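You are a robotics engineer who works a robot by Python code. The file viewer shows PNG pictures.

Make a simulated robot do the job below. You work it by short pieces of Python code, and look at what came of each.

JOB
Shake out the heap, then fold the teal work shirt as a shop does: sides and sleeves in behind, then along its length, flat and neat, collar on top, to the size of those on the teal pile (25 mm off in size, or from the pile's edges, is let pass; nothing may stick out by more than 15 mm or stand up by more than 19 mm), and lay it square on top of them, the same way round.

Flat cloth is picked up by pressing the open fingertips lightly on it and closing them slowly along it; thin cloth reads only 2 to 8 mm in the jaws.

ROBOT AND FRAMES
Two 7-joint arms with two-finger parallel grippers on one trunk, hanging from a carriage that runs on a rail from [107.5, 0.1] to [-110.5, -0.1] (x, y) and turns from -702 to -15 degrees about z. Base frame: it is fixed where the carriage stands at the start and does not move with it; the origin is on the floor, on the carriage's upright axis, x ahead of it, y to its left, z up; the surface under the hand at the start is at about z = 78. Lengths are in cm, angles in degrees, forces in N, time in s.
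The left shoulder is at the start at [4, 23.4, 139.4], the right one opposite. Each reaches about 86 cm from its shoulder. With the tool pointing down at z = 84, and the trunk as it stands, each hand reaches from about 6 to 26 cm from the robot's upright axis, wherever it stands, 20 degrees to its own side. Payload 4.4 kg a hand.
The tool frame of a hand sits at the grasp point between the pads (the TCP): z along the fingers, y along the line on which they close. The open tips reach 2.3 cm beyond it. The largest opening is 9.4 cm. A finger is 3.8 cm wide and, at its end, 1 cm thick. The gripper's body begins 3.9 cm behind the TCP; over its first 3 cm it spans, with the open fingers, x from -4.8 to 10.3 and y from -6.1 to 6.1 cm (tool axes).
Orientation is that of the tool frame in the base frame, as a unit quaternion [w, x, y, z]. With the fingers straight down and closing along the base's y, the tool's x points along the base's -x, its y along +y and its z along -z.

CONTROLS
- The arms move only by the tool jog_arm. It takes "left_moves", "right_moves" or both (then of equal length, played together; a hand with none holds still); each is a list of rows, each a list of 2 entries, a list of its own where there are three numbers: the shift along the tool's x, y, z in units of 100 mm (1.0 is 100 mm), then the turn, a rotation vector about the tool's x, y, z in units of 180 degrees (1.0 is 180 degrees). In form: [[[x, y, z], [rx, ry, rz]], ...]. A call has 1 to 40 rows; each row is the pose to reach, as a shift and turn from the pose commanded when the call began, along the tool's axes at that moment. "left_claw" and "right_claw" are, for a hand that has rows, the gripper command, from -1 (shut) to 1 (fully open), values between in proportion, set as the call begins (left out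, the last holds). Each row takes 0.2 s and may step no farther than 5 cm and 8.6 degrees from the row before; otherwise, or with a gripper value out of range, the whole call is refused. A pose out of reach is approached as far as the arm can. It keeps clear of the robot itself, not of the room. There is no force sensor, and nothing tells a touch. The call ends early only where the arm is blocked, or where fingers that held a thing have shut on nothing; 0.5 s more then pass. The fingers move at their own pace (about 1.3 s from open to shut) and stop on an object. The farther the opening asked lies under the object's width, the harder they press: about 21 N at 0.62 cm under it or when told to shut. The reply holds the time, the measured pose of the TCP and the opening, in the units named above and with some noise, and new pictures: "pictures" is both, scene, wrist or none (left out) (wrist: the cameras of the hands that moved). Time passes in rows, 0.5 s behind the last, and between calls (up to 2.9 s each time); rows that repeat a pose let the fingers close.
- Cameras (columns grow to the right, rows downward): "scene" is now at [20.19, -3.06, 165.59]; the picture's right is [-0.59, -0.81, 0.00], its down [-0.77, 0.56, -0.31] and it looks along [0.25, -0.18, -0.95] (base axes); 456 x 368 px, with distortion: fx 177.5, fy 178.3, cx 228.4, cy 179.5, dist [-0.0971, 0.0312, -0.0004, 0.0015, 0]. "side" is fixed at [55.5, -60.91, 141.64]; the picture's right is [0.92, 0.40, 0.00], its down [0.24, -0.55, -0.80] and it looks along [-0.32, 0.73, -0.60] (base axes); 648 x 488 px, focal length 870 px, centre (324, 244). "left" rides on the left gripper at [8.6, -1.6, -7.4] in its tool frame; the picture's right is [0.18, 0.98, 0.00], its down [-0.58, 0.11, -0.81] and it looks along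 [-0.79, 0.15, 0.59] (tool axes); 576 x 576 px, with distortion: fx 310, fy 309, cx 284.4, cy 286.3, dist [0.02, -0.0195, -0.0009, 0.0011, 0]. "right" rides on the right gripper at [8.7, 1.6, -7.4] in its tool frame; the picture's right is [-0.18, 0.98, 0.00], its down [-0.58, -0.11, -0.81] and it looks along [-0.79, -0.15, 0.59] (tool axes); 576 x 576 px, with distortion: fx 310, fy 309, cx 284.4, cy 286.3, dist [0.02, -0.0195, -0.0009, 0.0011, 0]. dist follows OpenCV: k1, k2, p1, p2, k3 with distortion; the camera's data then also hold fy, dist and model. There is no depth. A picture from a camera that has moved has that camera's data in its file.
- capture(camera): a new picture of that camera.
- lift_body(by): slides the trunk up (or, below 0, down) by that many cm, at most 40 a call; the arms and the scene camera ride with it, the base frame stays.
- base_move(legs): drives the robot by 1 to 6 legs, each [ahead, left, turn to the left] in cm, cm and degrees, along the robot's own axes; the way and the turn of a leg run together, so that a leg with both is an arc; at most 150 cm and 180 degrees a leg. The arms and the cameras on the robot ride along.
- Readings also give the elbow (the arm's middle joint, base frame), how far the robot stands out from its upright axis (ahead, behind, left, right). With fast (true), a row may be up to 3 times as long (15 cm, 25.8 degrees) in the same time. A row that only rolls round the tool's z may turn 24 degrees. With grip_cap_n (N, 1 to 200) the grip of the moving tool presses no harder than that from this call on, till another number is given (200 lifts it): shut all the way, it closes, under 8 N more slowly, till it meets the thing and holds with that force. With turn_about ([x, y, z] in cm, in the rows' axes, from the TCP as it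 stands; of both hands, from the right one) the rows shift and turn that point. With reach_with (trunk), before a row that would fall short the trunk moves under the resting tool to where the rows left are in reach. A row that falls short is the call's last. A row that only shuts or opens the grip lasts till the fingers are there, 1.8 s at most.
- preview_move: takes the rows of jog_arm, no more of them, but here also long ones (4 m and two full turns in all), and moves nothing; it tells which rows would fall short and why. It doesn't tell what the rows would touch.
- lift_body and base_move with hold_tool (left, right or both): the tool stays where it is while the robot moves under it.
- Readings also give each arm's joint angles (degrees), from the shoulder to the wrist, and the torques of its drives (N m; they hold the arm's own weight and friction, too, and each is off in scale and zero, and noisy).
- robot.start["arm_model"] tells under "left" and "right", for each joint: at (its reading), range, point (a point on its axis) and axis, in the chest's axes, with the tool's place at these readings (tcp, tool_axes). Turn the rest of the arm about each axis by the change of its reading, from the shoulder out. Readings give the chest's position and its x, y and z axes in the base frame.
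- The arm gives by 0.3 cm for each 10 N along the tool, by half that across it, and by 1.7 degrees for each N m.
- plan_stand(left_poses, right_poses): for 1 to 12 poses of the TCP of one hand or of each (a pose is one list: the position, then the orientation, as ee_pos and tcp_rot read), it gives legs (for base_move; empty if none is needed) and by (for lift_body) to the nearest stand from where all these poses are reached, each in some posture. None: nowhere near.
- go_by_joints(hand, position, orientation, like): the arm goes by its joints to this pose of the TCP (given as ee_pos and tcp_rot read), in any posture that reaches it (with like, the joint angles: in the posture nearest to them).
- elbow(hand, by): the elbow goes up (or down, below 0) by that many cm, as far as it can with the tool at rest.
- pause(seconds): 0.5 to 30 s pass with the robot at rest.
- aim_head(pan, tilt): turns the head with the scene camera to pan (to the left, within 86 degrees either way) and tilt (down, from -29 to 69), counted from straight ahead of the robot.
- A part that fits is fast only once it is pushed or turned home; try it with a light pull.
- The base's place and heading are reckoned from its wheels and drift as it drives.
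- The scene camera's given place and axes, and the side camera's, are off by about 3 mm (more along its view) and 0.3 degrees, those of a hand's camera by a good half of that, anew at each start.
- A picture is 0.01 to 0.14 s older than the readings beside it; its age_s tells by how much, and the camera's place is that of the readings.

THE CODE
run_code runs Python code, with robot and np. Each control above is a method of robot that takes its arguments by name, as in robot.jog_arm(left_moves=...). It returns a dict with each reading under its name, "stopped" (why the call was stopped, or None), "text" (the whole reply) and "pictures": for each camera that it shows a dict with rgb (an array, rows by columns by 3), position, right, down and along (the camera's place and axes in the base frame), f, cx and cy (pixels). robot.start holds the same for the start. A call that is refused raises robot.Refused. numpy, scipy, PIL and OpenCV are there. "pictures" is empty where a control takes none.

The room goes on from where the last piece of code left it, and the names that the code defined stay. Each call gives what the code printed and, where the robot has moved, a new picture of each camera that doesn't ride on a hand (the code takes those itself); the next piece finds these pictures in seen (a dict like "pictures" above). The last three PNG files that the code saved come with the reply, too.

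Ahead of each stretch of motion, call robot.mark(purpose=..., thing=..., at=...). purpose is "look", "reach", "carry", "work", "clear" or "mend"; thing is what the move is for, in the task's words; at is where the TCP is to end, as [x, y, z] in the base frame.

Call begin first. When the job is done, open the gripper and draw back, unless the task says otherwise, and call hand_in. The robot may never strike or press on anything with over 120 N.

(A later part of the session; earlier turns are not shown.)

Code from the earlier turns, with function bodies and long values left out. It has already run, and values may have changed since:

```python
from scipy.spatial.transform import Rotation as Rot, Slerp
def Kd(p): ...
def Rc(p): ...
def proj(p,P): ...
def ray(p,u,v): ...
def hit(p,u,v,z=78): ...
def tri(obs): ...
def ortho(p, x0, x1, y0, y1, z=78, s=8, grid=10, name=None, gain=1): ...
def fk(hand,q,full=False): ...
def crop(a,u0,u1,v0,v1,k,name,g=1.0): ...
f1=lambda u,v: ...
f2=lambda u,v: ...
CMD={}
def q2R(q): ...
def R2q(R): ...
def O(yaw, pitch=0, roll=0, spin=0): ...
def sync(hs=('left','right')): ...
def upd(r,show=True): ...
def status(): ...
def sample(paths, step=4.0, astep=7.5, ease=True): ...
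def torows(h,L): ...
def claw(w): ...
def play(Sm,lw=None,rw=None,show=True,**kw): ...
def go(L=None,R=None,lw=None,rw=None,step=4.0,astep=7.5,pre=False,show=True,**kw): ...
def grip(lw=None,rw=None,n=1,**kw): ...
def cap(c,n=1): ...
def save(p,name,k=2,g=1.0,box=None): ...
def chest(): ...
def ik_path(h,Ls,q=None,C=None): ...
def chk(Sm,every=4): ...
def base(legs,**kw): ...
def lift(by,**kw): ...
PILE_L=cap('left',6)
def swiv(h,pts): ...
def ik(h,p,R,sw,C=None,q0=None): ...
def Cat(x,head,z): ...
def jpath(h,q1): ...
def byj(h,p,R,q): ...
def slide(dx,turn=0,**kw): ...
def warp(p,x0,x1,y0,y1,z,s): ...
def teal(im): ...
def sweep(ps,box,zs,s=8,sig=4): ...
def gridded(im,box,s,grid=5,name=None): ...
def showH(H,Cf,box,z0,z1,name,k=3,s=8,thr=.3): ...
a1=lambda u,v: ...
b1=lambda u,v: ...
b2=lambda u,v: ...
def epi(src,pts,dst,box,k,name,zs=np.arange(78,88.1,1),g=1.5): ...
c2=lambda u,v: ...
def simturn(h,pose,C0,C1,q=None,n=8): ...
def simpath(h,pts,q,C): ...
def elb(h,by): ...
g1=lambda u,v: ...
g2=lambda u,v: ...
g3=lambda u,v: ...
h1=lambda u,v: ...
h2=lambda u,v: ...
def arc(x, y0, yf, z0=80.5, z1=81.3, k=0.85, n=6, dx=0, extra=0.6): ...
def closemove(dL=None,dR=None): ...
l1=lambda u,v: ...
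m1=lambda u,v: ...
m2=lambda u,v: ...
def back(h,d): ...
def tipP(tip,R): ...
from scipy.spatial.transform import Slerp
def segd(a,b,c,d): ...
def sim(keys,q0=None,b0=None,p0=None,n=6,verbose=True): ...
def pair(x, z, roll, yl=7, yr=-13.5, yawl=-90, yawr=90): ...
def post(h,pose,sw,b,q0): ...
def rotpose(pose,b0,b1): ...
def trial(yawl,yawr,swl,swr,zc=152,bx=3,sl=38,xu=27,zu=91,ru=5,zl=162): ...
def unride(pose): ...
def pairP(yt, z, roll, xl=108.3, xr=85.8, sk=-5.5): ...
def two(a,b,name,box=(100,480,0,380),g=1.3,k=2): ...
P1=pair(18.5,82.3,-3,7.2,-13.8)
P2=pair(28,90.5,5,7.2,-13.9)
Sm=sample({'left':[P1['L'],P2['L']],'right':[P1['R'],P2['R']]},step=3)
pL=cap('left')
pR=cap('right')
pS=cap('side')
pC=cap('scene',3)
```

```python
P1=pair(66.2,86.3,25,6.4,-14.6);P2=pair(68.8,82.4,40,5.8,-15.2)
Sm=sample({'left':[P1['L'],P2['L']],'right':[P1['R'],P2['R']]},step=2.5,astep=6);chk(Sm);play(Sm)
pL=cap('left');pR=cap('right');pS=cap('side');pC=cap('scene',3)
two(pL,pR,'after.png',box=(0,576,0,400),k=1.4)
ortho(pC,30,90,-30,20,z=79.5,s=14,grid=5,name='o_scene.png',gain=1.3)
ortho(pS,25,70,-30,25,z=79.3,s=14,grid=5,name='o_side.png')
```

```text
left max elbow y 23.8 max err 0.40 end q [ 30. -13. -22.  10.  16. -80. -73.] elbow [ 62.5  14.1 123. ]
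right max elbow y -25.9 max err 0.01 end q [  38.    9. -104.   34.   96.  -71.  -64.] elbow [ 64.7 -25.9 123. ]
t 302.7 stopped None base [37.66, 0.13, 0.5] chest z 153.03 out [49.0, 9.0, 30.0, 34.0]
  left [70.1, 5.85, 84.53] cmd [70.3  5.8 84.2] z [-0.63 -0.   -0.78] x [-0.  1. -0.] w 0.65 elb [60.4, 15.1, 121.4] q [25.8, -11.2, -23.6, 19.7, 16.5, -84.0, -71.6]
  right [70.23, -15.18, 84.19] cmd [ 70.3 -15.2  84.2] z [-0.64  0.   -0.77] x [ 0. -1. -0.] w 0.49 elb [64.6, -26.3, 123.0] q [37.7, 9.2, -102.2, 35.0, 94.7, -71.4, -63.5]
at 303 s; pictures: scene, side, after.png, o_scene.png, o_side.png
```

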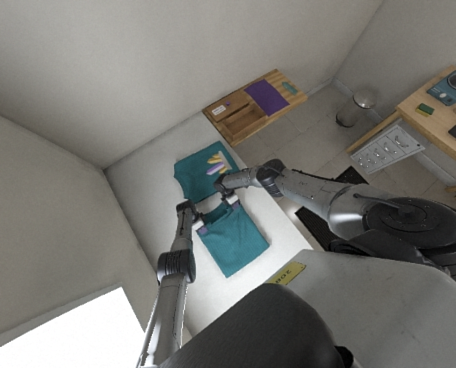

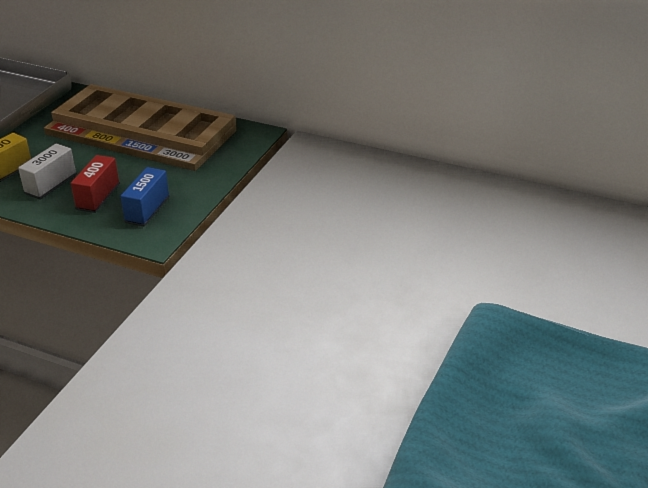

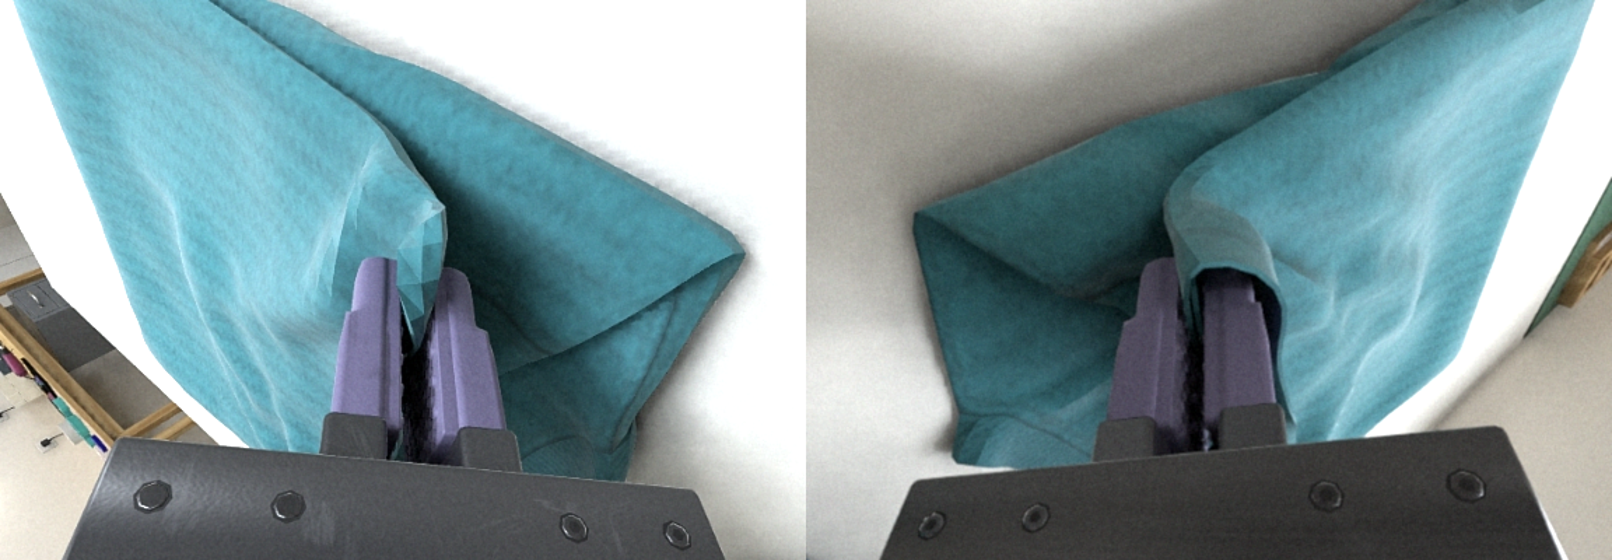

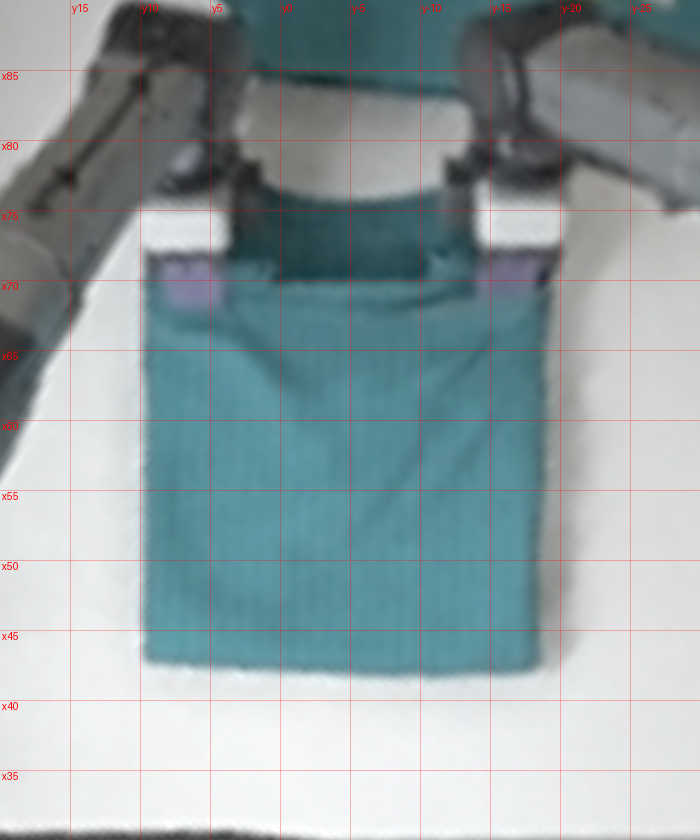

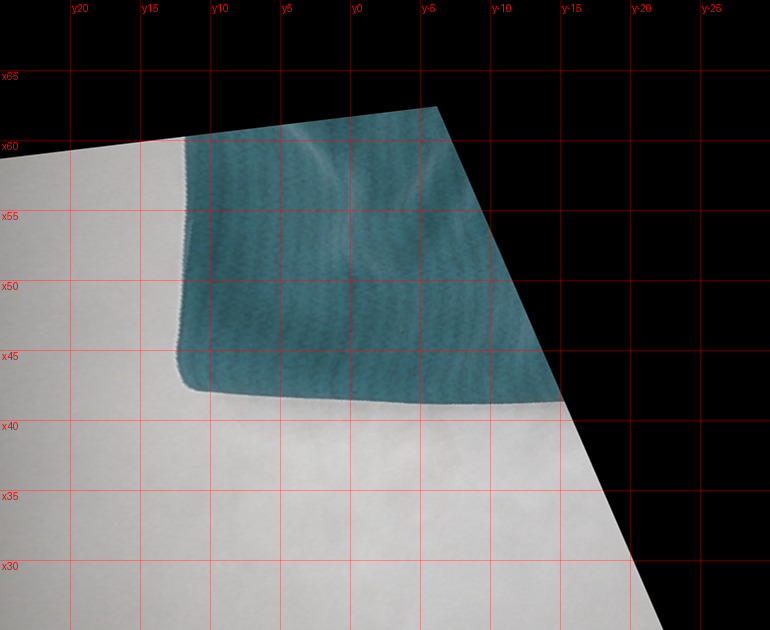

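```python
slide(6,hold_tool='both')
P2=pair(69.6,81.3,48,5.8,-15.2)
Sm=sample({'left':[P2['L']],'right':[P2['R']]},step=2,astep=5);chk(Sm);play(Sm)
pL=cap('left');pR=cap('right');pC=cap('scene',3)
two(pL,pR,'after.png',box=(0,576,0,400),k=1.4)
ortho(pC,30,90,-30,20,z=79.5,s=14,grid=5,name='o_scene.png',gain=1.3)
```

```text
t 304.9 stopped None base [44.26, -0.01, 0.2] chest z 153.02 out [43.0, 9.0, 30.0, 39.0]
  left [69.99, 5.83, 84.49] cmd [70.   5.8 84.5] z [-0.63 -0.   -0.78] x [-0.  1.  0.] w 0.65 elb [57.2, 17.8, 117.1] q [10.1, -6.8, -25.6, 45.8, 14.7, -93.4, -67.1]
  right [70.28, -15.19, 84.13] cmd [ 70.3 -15.2  84.1] z [-0.64  0.   -0.77] x [ 0. -1. -0.] w 0.49 elb [69.5, -31.0, 123.0] q [36.6, 16.5, -106.1, 52.3, 92.0, -66.0, -52.6]
left max elbow y 16.2 max err 0.90 end q [ 24. -12. -21.  14.  16. -85. -73.] elbow [ 65.6  14.6 121.1]
right max elbow y -24.3 max err 0.03 end q [  34.    6. -103.   28.   99.  -76.  -68.] elbow [ 68.5 -24.3 121.4]
t 305.9 stopped None base [44.26, -0.01, 0.2] chest z 153.07 out [45.0, 9.0, 30.0, 32.0]
  left [70.97, 5.79, 83.33] cmd [71.3  5.8 82.8] z [-0.72 -0.01 -0.7 ] x [-0.  1. -0.] w 0.65 elb [65.5, 14.6, 121.1] q [24.2, -12.0, -24.4, 14.7, 19.0, -84.3, -72.5]
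  right [71.31, -15.16, 82.83] cmd [ 71.3 -15.2  82.8] z [-0.74  0.   -0.67] x [-0. -1. -0.] w 0.49 elb [68.4, -24.2, 121.4] q [33.5, 6.2, -102.7, 28.0, 98.6, -75.8, -68.0]
at 306 s; pictures: scene, side, after.png, o_scene.png
```

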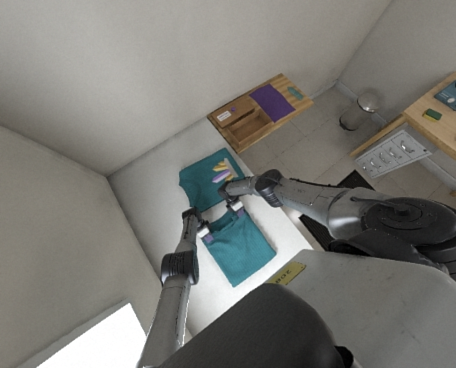

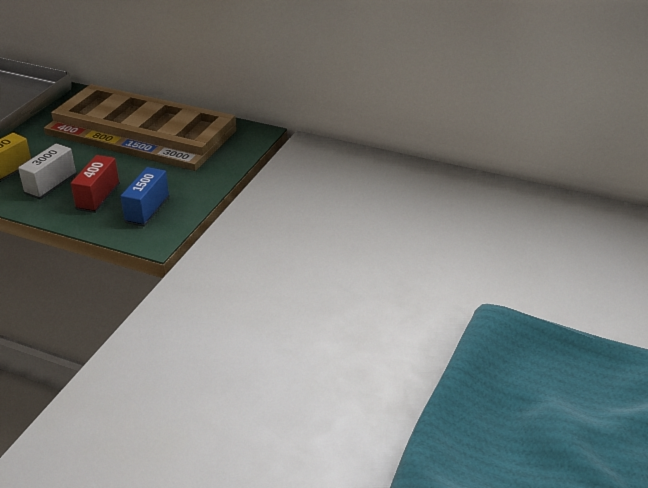

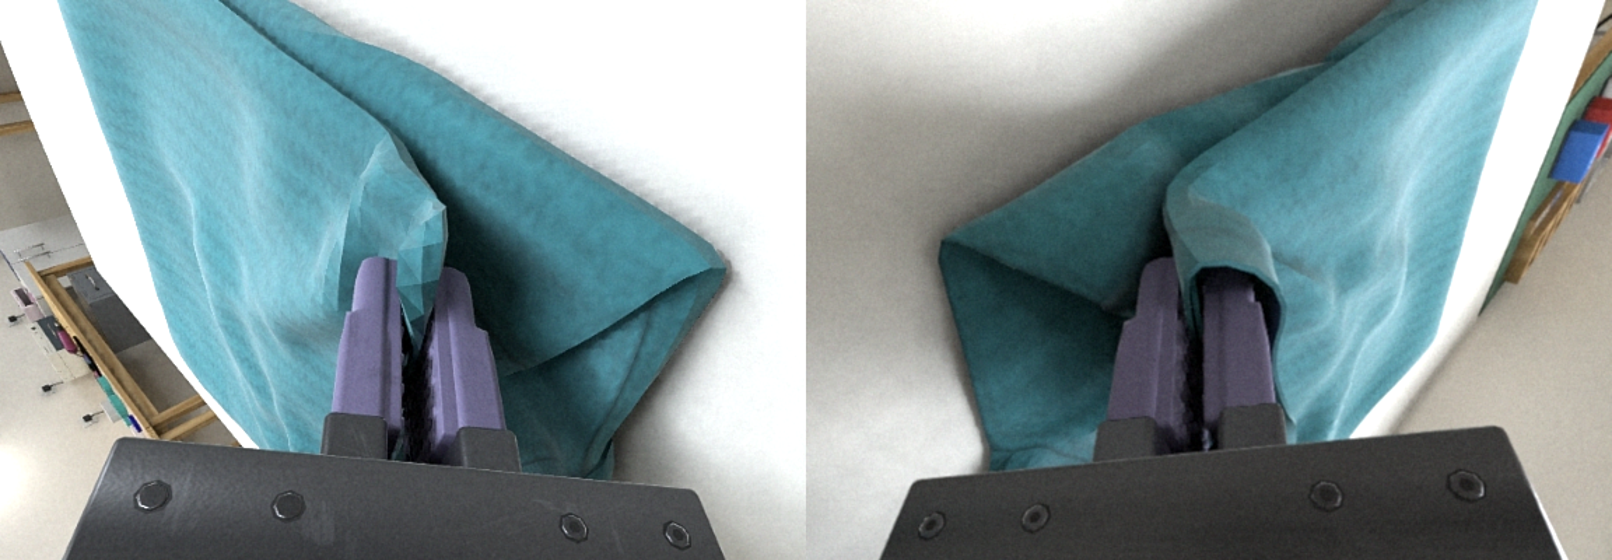

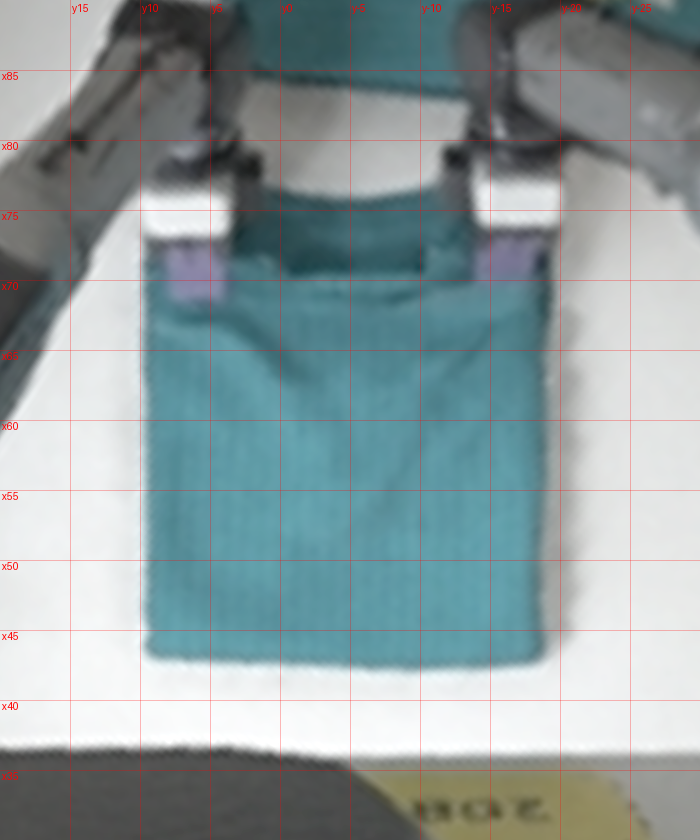

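```python
robot.mark(purpose='clear',thing='hem of the teal work shirt',at=[74,6,88])
sync()
grip(1.7,1.6)
Lp=[(back('left',2),None),(back('left',4.5),None),pair(74.5,86,25,6.0,-15.6)['L'],pair(73.5,87,8,6.2,-16)['L']]
Rp=[(back('right',2),None),(back('right',4.5),None),pair(74.5,86,25,6.0,-15.6)['R'],pair(73.5,87,8,6.2,-16)['R']]
Sm=sample({'left':Lp,'right':Rp},step=2.5);chk(Sm);play(Sm)
pL=cap('left');pR=cap('right');pC=cap('scene',3)
two(pL,pR,'after.png',box=(0,576,0,400),k=1.4,g=1.1)
ortho(pL,55,85,-10,15,z=79.5,s=26,grid=5,name='o_left.png')
ortho(pR,55,85,-25,0,z=79.5,s=26,grid=5,name='o_right.png',gain=1.3)
```

```text
t 311.3 stopped None base [44.27, -0.0, 0.2] chest z 153.07 out [45.0, 9.0, 30.0, 32.0]
  left [70.97, 5.81, 83.32] cmd [71.   5.8 83.3] z [-0.72 -0.   -0.7 ] x [-0.  1. -0.] w 1.75 elb [65.4, 14.6, 121.0] q [24.1, -12.0, -24.5, 14.8, 18.9, -84.4, -72.4]
  right [71.37, -15.18, 82.84] cmd [ 71.3 -15.2  82.8] z [-0.74  0.   -0.67] x [-0. -1. -0.] w 1.6 elb [68.4, -24.2, 121.4] q [33.5, 6.2, -102.7, 28.0, 98.6, -75.8, -68.0]
left max elbow y 22.6 max err 0.05 end q [ -1.   1. -32.  79.   4. -84. -59.] elbow [ 49.7  22.6 115.5]
right max elbow y -24.7 max err 0.03 end q [  45.   29. -114.   85.   52.  -51.  -12.] elbow [ 71.6 -39.  128.1]
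t 313.7 stopped None base [44.27, -0.0, 0.2] chest z 152.97 out [38.0, 9.0, 30.0, 48.0]
  left [73.89, 6.22, 89.21] cmd [73.8  6.2 89.3] z [-0.14  0.01 -0.99] x [0.   1.   0.01] w 1.75 elb [49.6, 22.1, 115.5] q [-1.5, 0.4, -31.3, 78.8, 3.5, -84.6, -59.9]
  right [73.93, -16.0, 89.27] cmd [ 73.8 -16.   89.3] z [-0.14 -0.   -0.99] x [ 0. -1.  0.] w 1.6 elb [71.5, -39.1, 128.0] q [45.0, 29.3, -113.2, 85.6, 52.0, -51.4, -12.7]
at 314 s; pictures: scene, side, after.png, o_left.png, o_right.png
```

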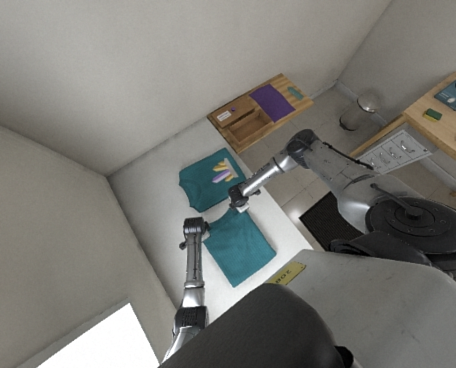

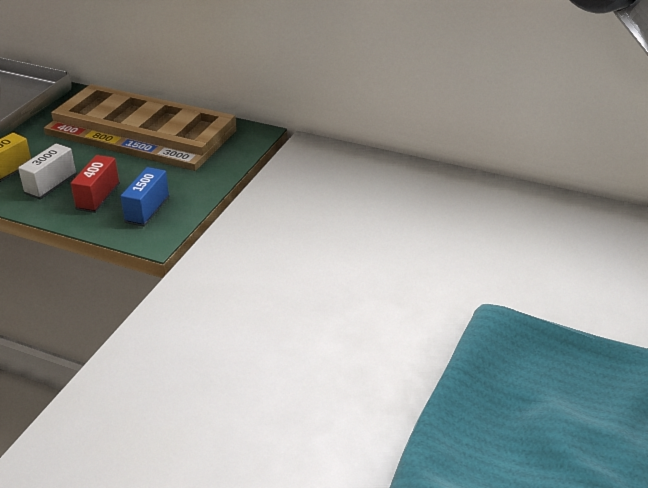

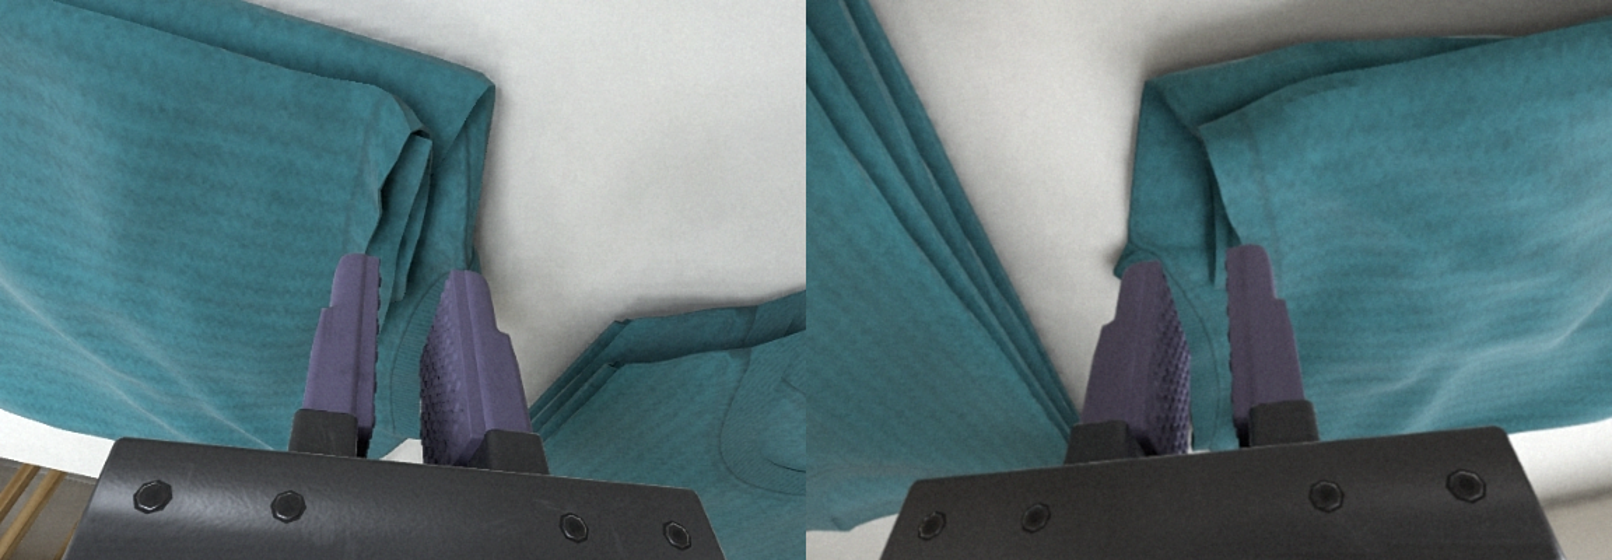

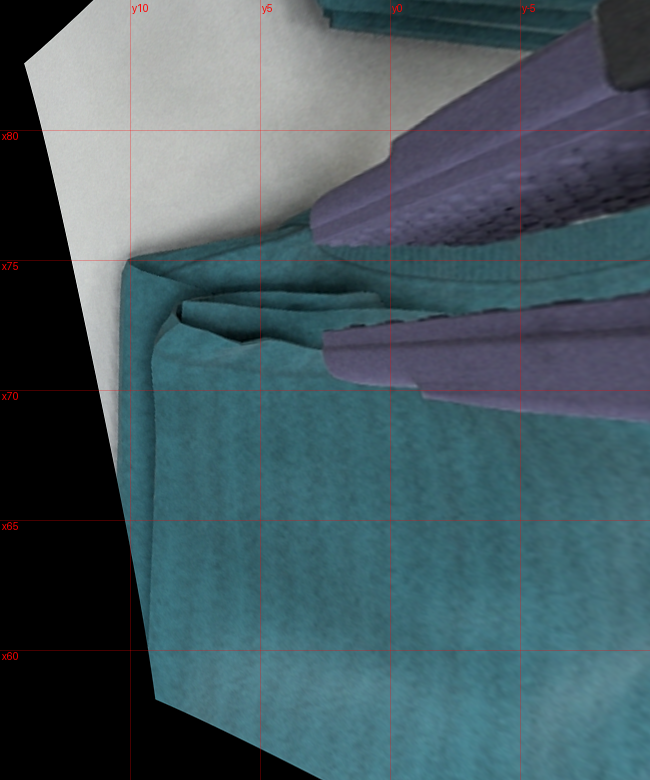

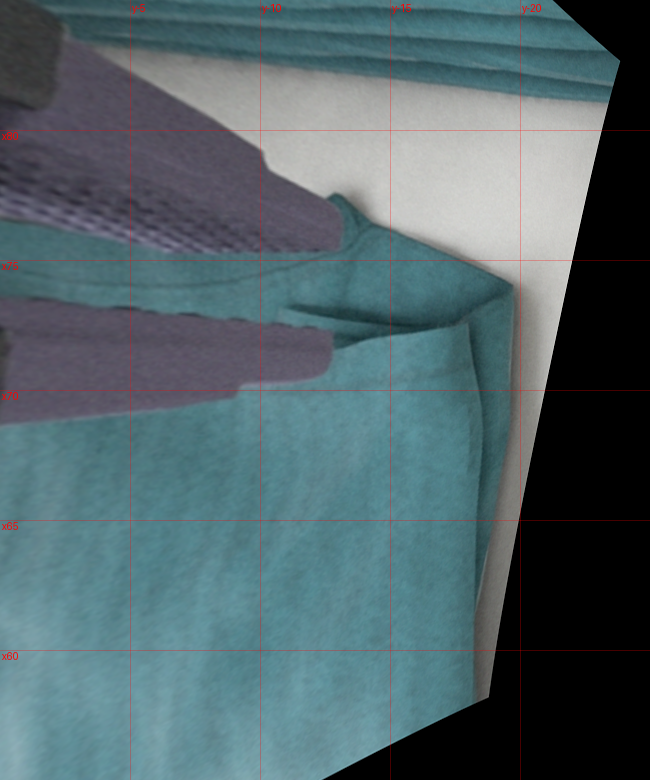

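```python
ortho(pL,66,82,-2,14,z=78.7,s=40,grid=2,name='o_left.png',gain=1.3)
ortho(pR,66,82,-24,-8,z=78.7,s=40,grid=2,name='o_right.png',gain=1.5)
ortho(cap('scene',5),35,90,-30,20,z=80,s=14,grid=5,name='o_scene.png',gain=1.3)
print(pL['position'],pR['position'])
```

```text
[73.39 14.77 96.88] [ 73.46 -24.61  96.88]
at 314 s; pictures: o_left.png, o_right.png, o_scene.png
```

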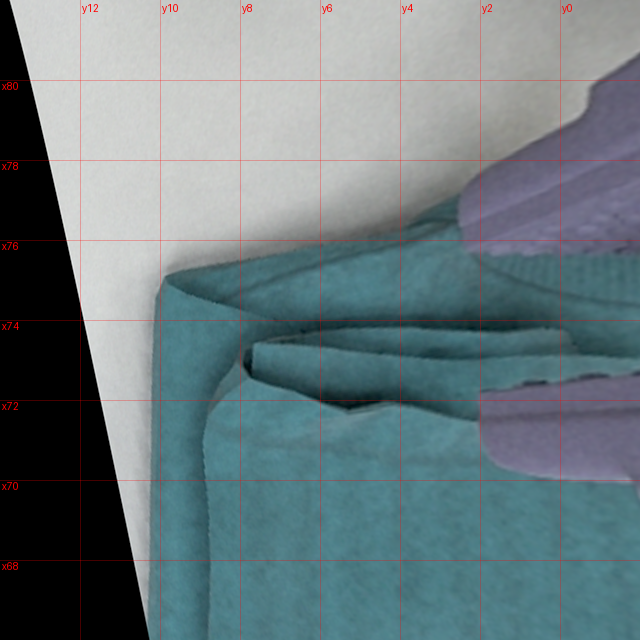

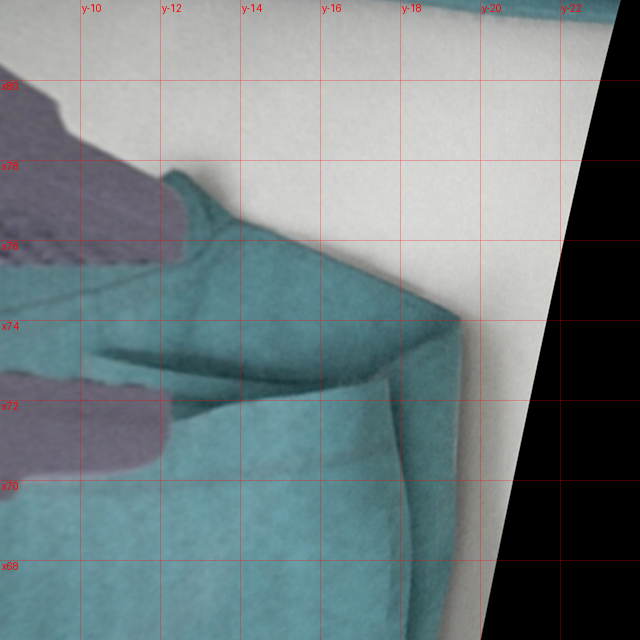

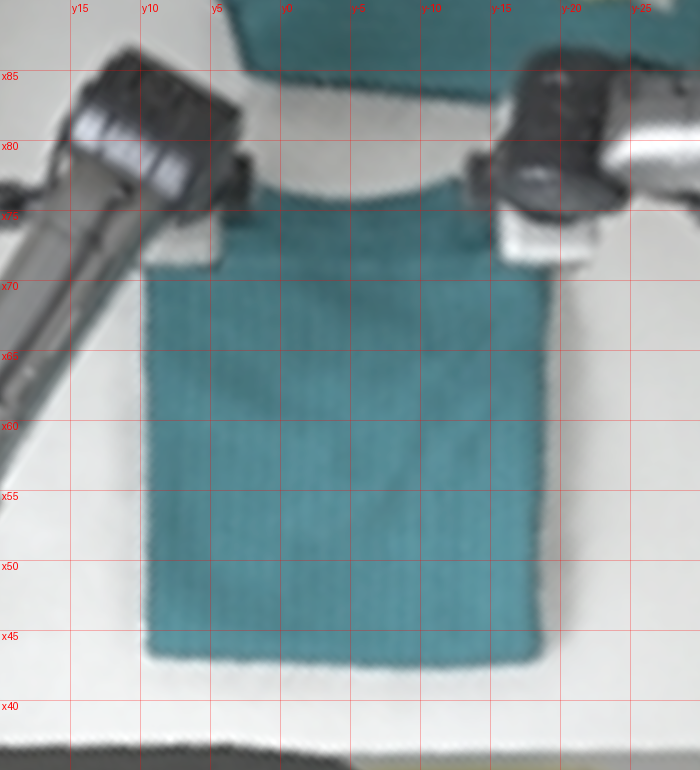

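```python
robot.mark(purpose='reach',thing='folded teal work shirt, at both shoulders',at=[73.7,6.7,81])
def PK(xc,zc,roll,yl=6.7,yr=-16.3):
    return pair(xc,zc,roll,yl,yr,yawl=-90-1.0,yawr=90-1.0)
A=PK(73.3,83.5,10);B=PK(73.3,78.72,10)
Sm=sample({'left':[A['L'],A['L'],B['L']],'right':[A['R'],A['R'],B['R']]},step=2) if False else None
Sm1=sample({'left':[A['L']],'right':[A['R']]},step=1.2);chk(Sm1);play(Sm1,lw=6.7,rw=7.1)
Sm=sample({'left':[B['L']],'right':[B['R']]},step=2);chk(Sm);play(Sm)
pL=cap('left');pR=cap('right')
two(pL,pR,'before.png',box=(60,516,0,380),k=1.7,g=1.3)
```

```text
left max elbow y 22.1 max err 0.04 end q [  1.  -0. -31.  70.   5. -79. -62.] elbow [ 51.   21.7 115.6]
right max elbow y -37.2 max err 0.05 end q [  42.   26. -113.   76.   57.  -47.  -18.] elbow [ 70.8 -37.2 126.3]
t 315.0 stopped None base [44.27, -0.01, 0.2] chest z 152.98 out [38.0, 9.0, 30.0, 46.0]
  left [73.77, 6.76, 85.74] cmd [73.7  6.7 85.8] z [-0.18  0.   -0.98] x [ 0.02  1.   -0.  ] w 6.69 elb [51.1, 21.8, 115.6] q [0.8, -0.2, -31.1, 69.5, 5.4, -79.3, -61.9]
  right [73.78, -16.28, 85.76] cmd [ 73.7 -16.3  85.8] z [-0.18  0.01 -0.98] x [-0.01 -1.   -0.  ] w 7.11 elb [70.7, -37.2, 126.2] q [41.9, 26.3, -112.6, 76.3, 57.1, -47.6, -18.7]
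left max elbow y 21.6 max err 0.04 end q [  5.  -3. -31.  55.   5. -69. -63.] elbow [ 53.6  20.2 116. ]
right max elbow y -33.8 max err 0.04 end q [  37.   21. -112.   63.   61.  -42.  -25.] elbow [ 69.3 -33.8 123.7]
t 316.2 stopped None base [44.26, -0.0, 0.2] chest z 153.03 out [38.0, 9.0, 30.0, 42.0]
  left [73.7, 6.76, 81.04] cmd [73.7  6.7 81. ] z [-0.18  0.   -0.98] x [ 0.02  1.   -0.  ] w 6.65 elb [53.69, 20.2, 116.0] q [4.8, -2.6, -31.1, 54.4, 5.7, -68.8, -62.8]
  right [73.72, -16.26, 81.07] cmd [ 73.7 -16.3  81. ] z [-0.18  0.01 -0.98] x [-0.01 -1.   -0.  ] w 7.11 elb [69.5, -33.7, 123.8] q [37.9, 20.6, -113.1, 62.4, 61.8, -41.9, -25.8]
at 316 s; pictures: scene, side, before.png
```

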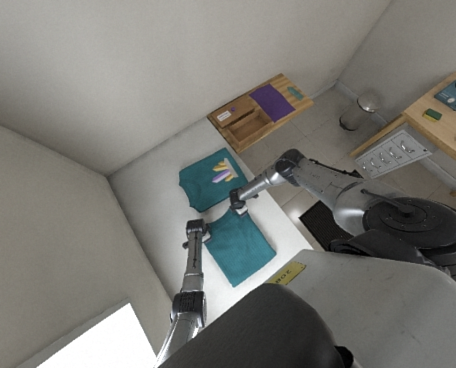

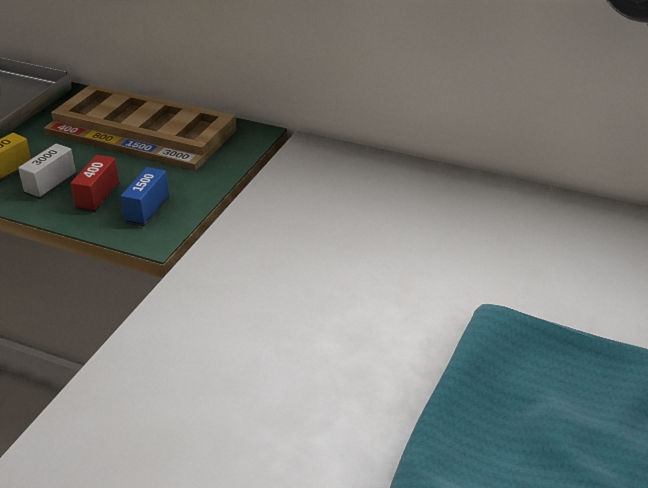

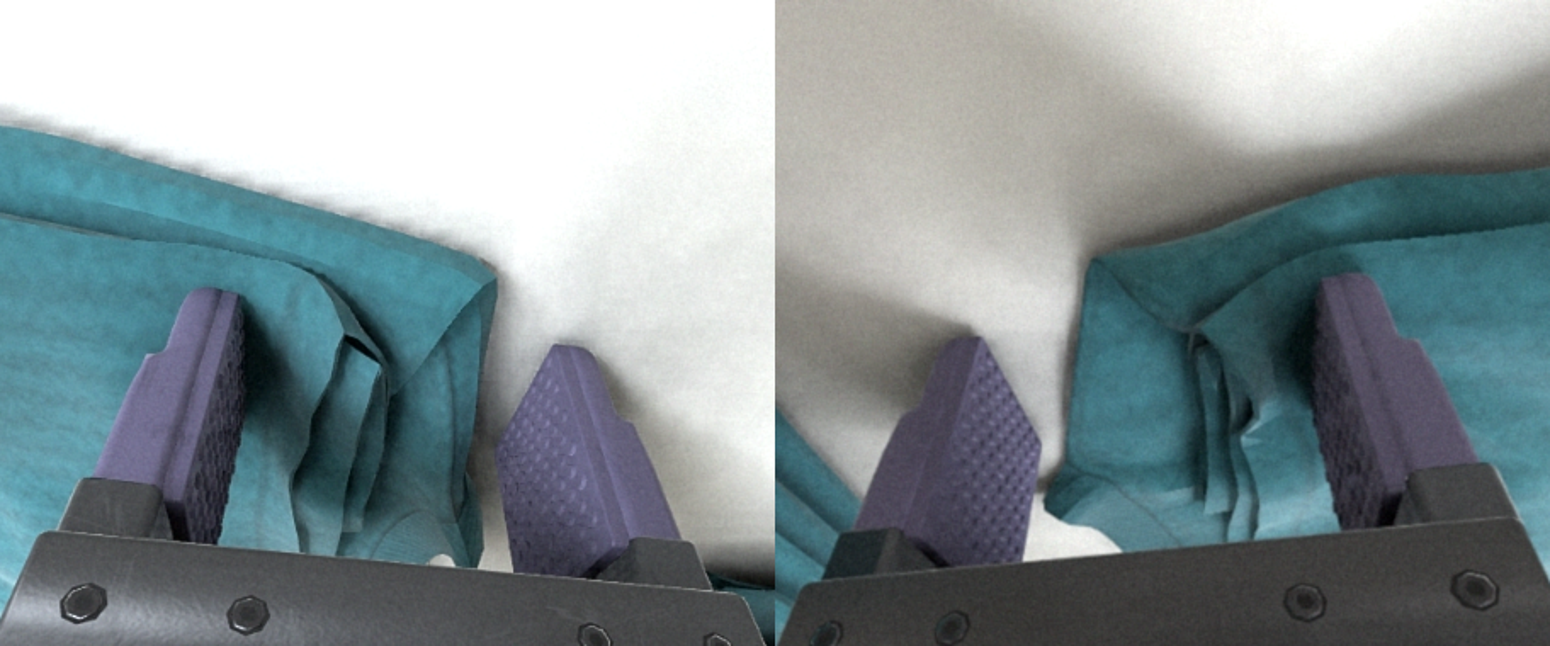

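```python
def blend(h,tgt,fr):
    p0,R0_=CMD[h];s=Slerp([0,1],Rot.concatenate([R0_,tgt[1]]))
    return [(np.array(p0)+(np.array(tgt[0])-p0)*f,s(f)) for f in fr]
fr=(0.25,0.65,1,1)
Sm={'left':blend('left',PK(72.05,78.66,15.5)['L'],fr),'right':blend('right',PK(71.85,78.66,15.5)['R'],fr)}
play(Sm,lw=4.2,rw=4.2)
pL=cap('left');pR=cap('right')
two(pL,pR,'before.png',box=(60,516,0,380),k=1.7,g=1.3)
```

```text
t 317.4 stopped None base [44.27, -0.0, 0.2] chest z 153.01 out [39.0, 9.0, 30.0, 42.0]
  left [73.15, 6.76, 81.02] cmd [72.7  6.7 80.9] z [-0.26  0.01 -0.97] x [0.02 1.   0.  ] w 4.14 elb [54.5, 19.8, 116.2] q [6.0, -3.3, -30.6, 51.9, 7.8, -72.2, -64.2]
  right [72.74, -16.38, 81.05] cmd [ 72.5 -16.3  80.9] z [-0.26  0.   -0.96] x [-0.01 -1.    0.  ] w 4.26 elb [69.3, -33.4, 123.5] q [37.3, 20.2, -112.2, 60.7, 69.0, -44.7, -32.2]
at 318 s; pictures: scene, side, before.png
```

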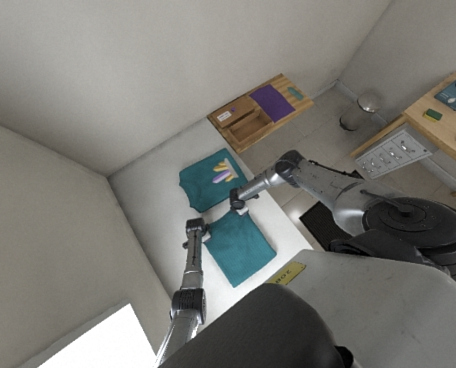

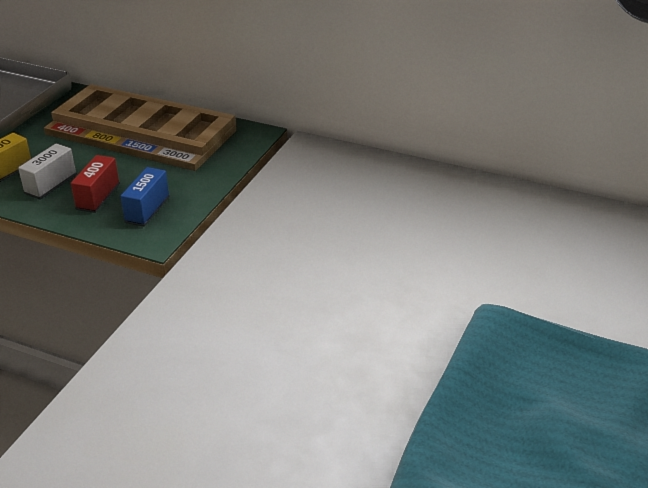

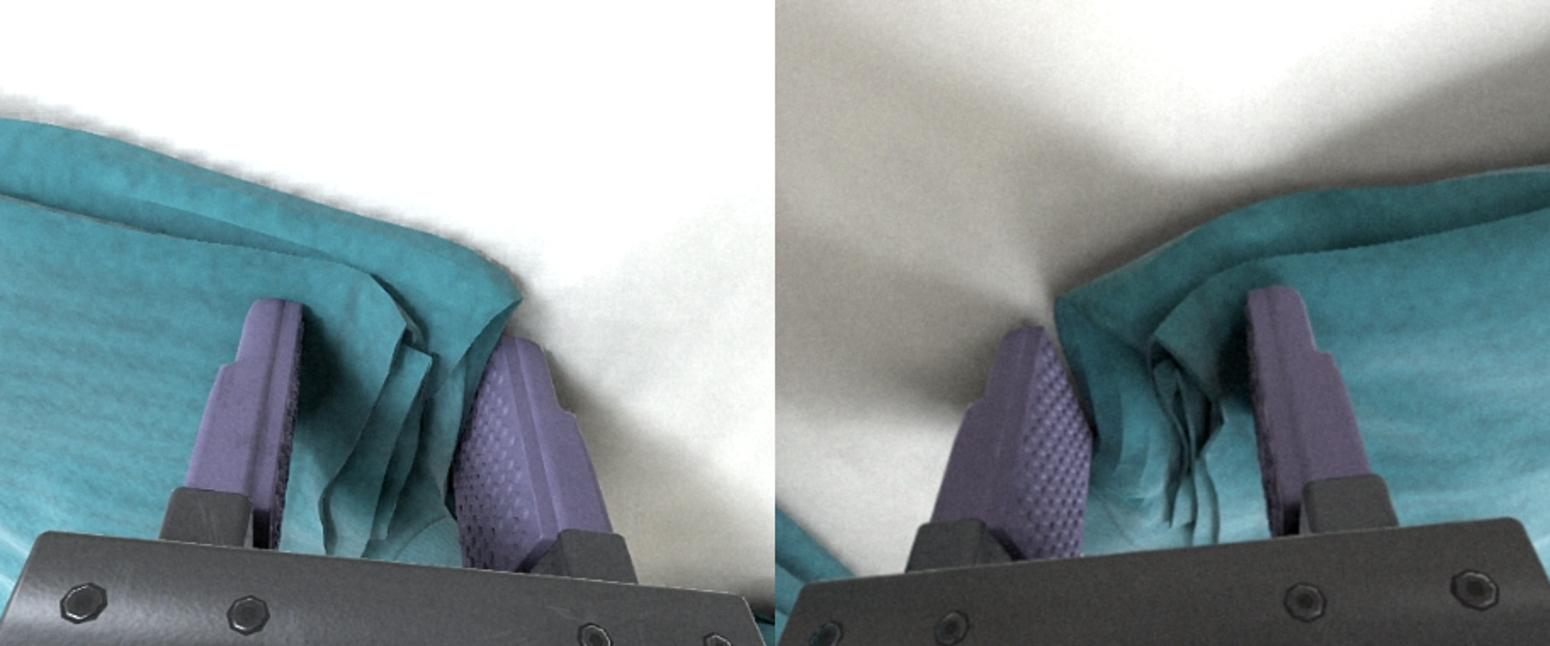

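```python
pR=cap('right',3);pL=cap('left',3)
save(pR,'right.png',k=4,box=(150,420,120,360),g=1.8);save(pL,'left.png',k=4,box=(150,420,120,360),g=1.3)
```

```text
at 318 s; pictures: right.png, left.png
```

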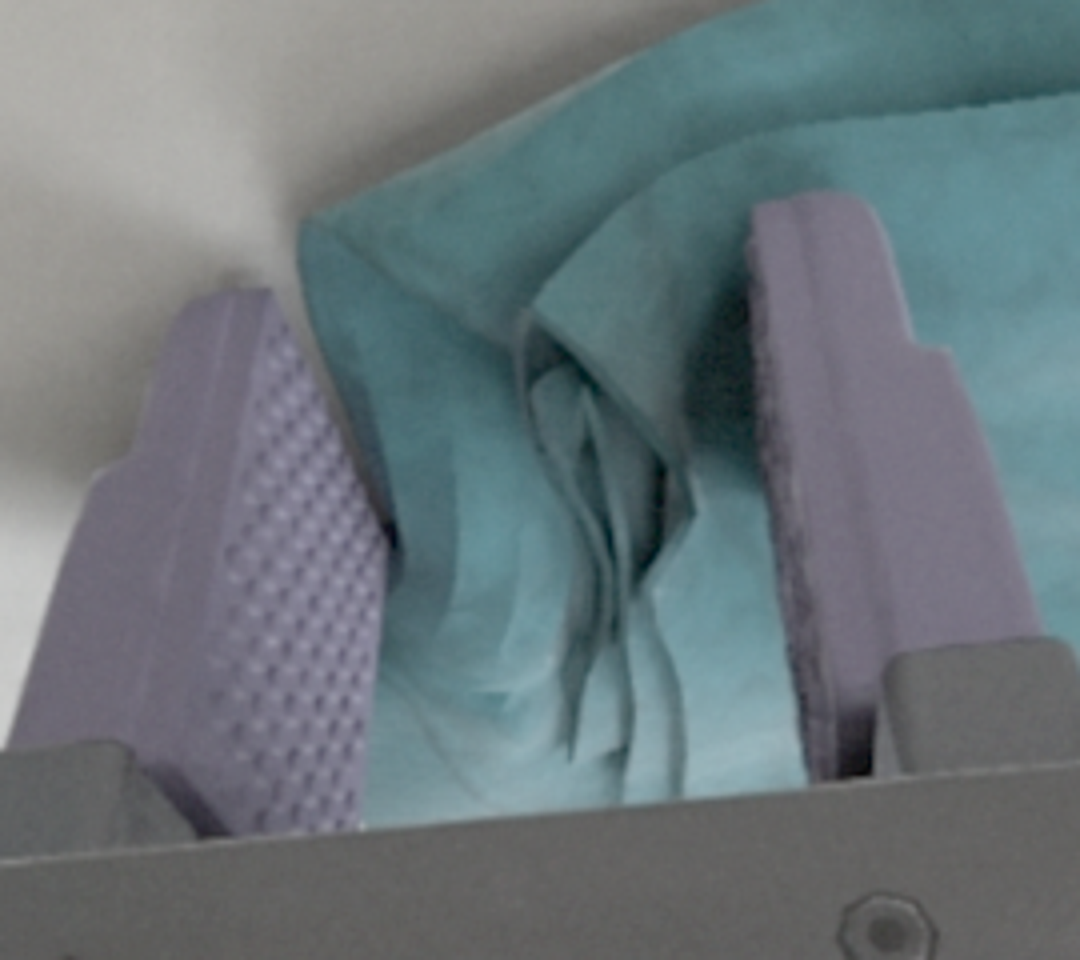

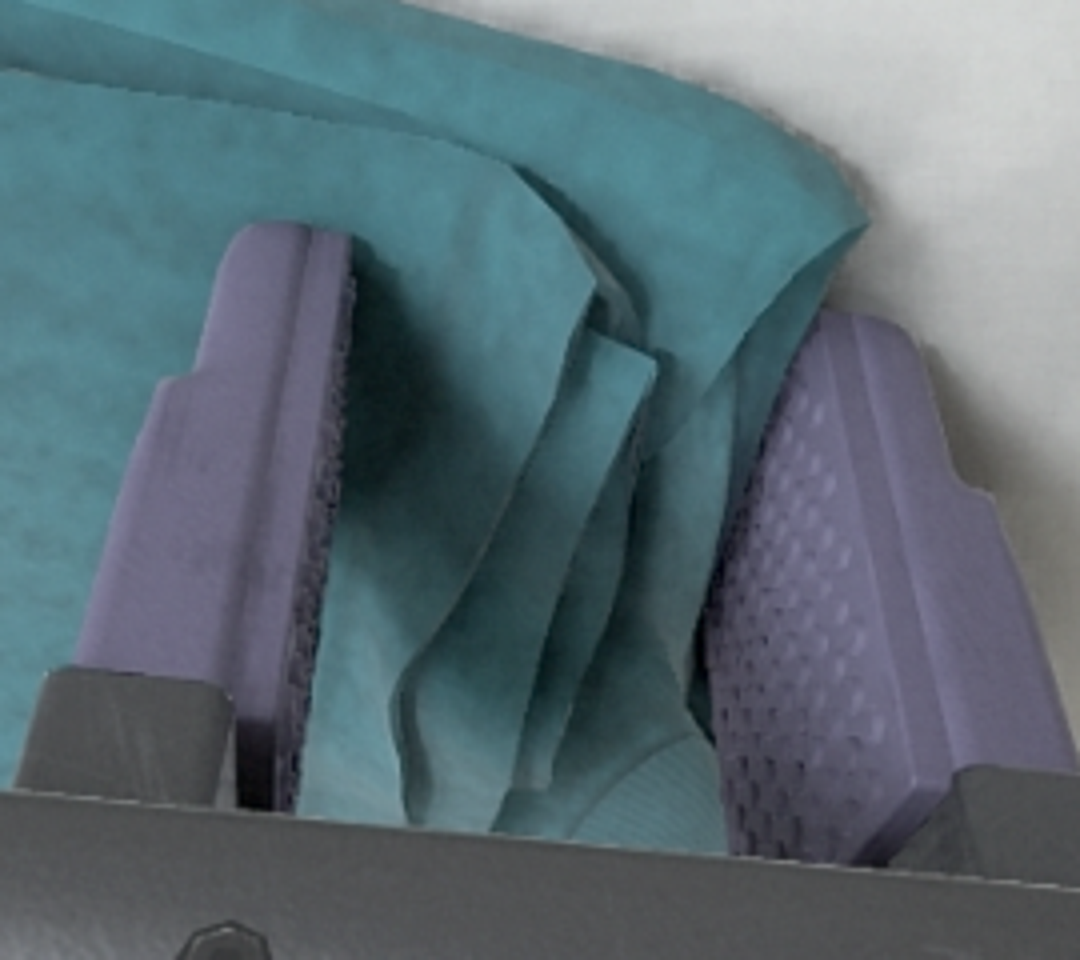

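```python
fr=(0.25,0.65,1,1)
Sm={'left':blend('left',PK(71.1,78.8,19)['L'],fr),'right':blend('right',PK(70.9,78.8,19)['R'],fr)}
play(Sm,lw=0,rw=0)
pL=cap('left');pR=cap('right')
two(pL,pR,'after.png',box=(100,480,0,380),k=2,g=1.3)
```

```text
t 320.0 stopped None base [44.27, -0.01, 0.2] chest z 153.02 out [39.0, 9.0, 30.0, 42.0]
  left [71.9, 6.7, 81.14] cmd [71.8  6.7 81. ] z [-0.33  0.01 -0.94] x [ 0.02  1.   -0.  ] w 0.84 elb [54.8, 19.5, 116.3] q [6.4, -3.8, -30.1, 50.6, 9.5, -75.5, -65.0]
  right [71.68, -16.3, 81.19] cmd [ 71.6 -16.3  81. ] z [-0.33  0.01 -0.94] x [-0.02 -1.   -0.  ] w 1.06 elb [69.0, -33.3, 123.3] q [36.7, 20.0, -110.9, 59.7, 73.8, -47.3, -36.6]
at 320 s; pictures: scene, side, after.png
```

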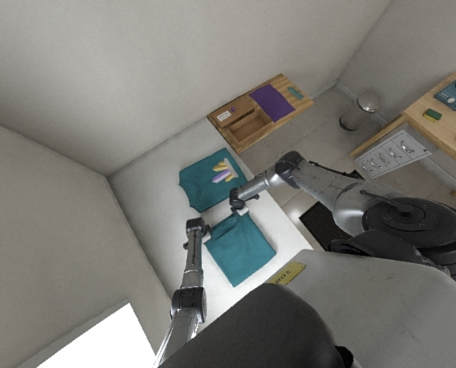

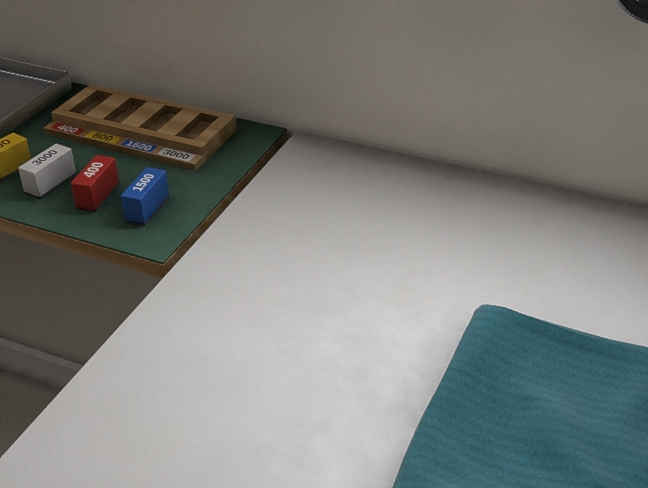

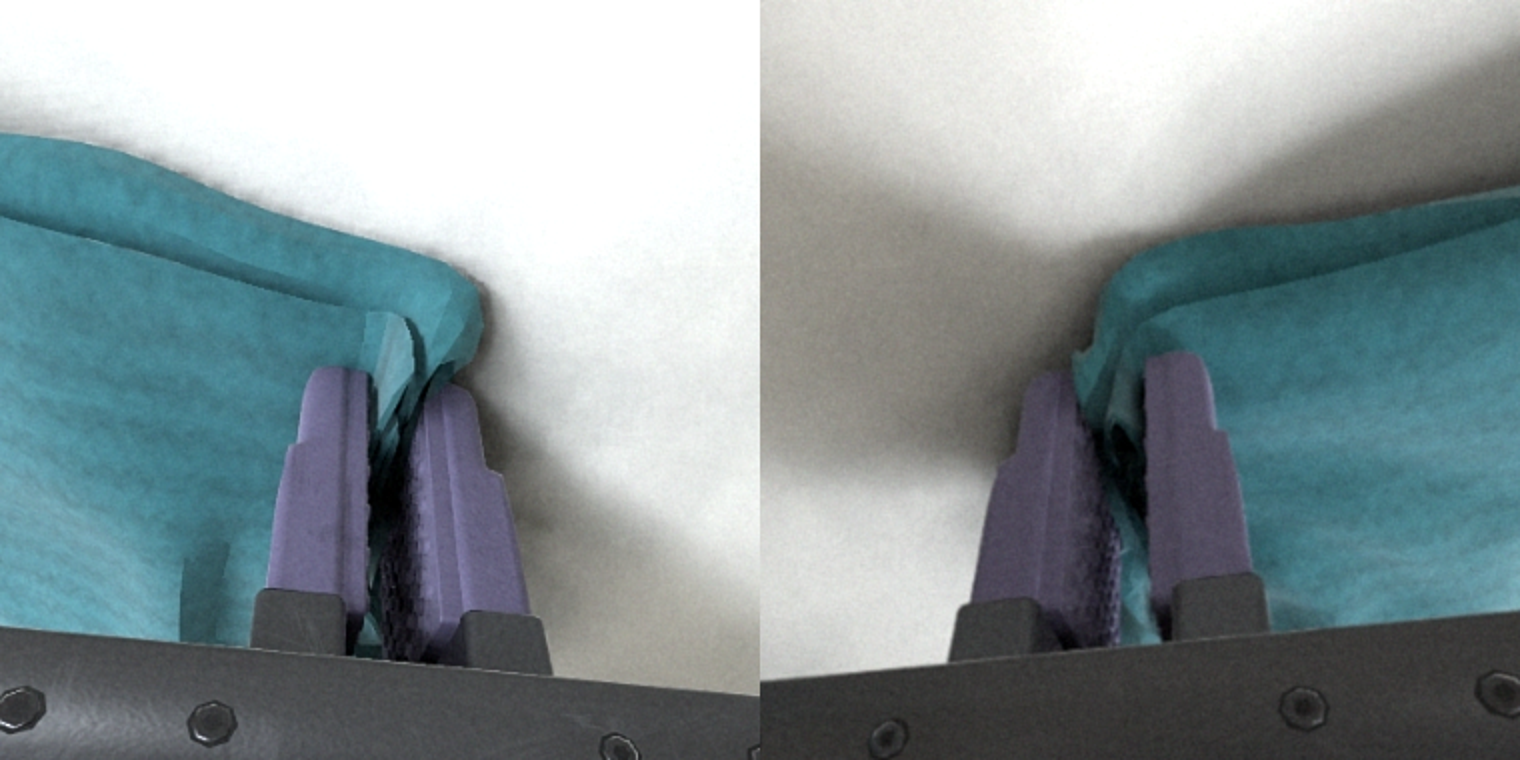

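```python
robot.mark(purpose='carry',thing='folded teal work shirt',at=[97,0,84])
A=PK(70.5,82,15);B=PK(69,88,5,6.8,-16.4)
Sm=sample({'left':[A['L'],B['L']],'right':[A['R'],B['R']]},step=2);chk(Sm);play(Sm)
pL=cap('left');pR=cap('right')
two(pL,pR,'after.png',box=(60,516,0,380),k=1.7,g=1.3)
save(cap('scene',3),'scene.png',k=6,box=(160,300,140,300),g=1.3)
```

```text
left max elbow y 24.3 max err 0.04 end q [ -9.   4. -34.  89.   1. -83. -58.] elbow [ 44.6  24.3 115.6]
right max elbow y -34.2 max err 0.00 end q [  43.   33. -115.   95.   40.  -54.   -1.] elbow [ 69.7 -41.1 127.8]
t 322.0 stopped None base [44.27, -0.01, 0.2] chest z 153.02 out [33.0, 9.0, 31.0, 50.0]
  left [69.23, 6.85, 90.32] cmd [69.2  6.8 90.3] z [-0.09  0.01 -1.  ] x [0.02 1.   0.  ] w 0.68 elb [44.5, 24.1, 115.6] q [-9.1, 3.5, -33.2, 88.8, 0.5, -83.9, -58.2]
  right [69.26, -16.45, 90.34] cmd [ 69.2 -16.4  90.3] z [-0.09  0.   -1.  ] x [-0.02 -1.   -0.  ] w 0.84 elb [69.7, -41.2, 127.8] q [42.4, 33.0, -114.4, 94.7, 40.3, -53.6, -1.3]
at 322 s; pictures: scene, side, after.png, scene.png
```

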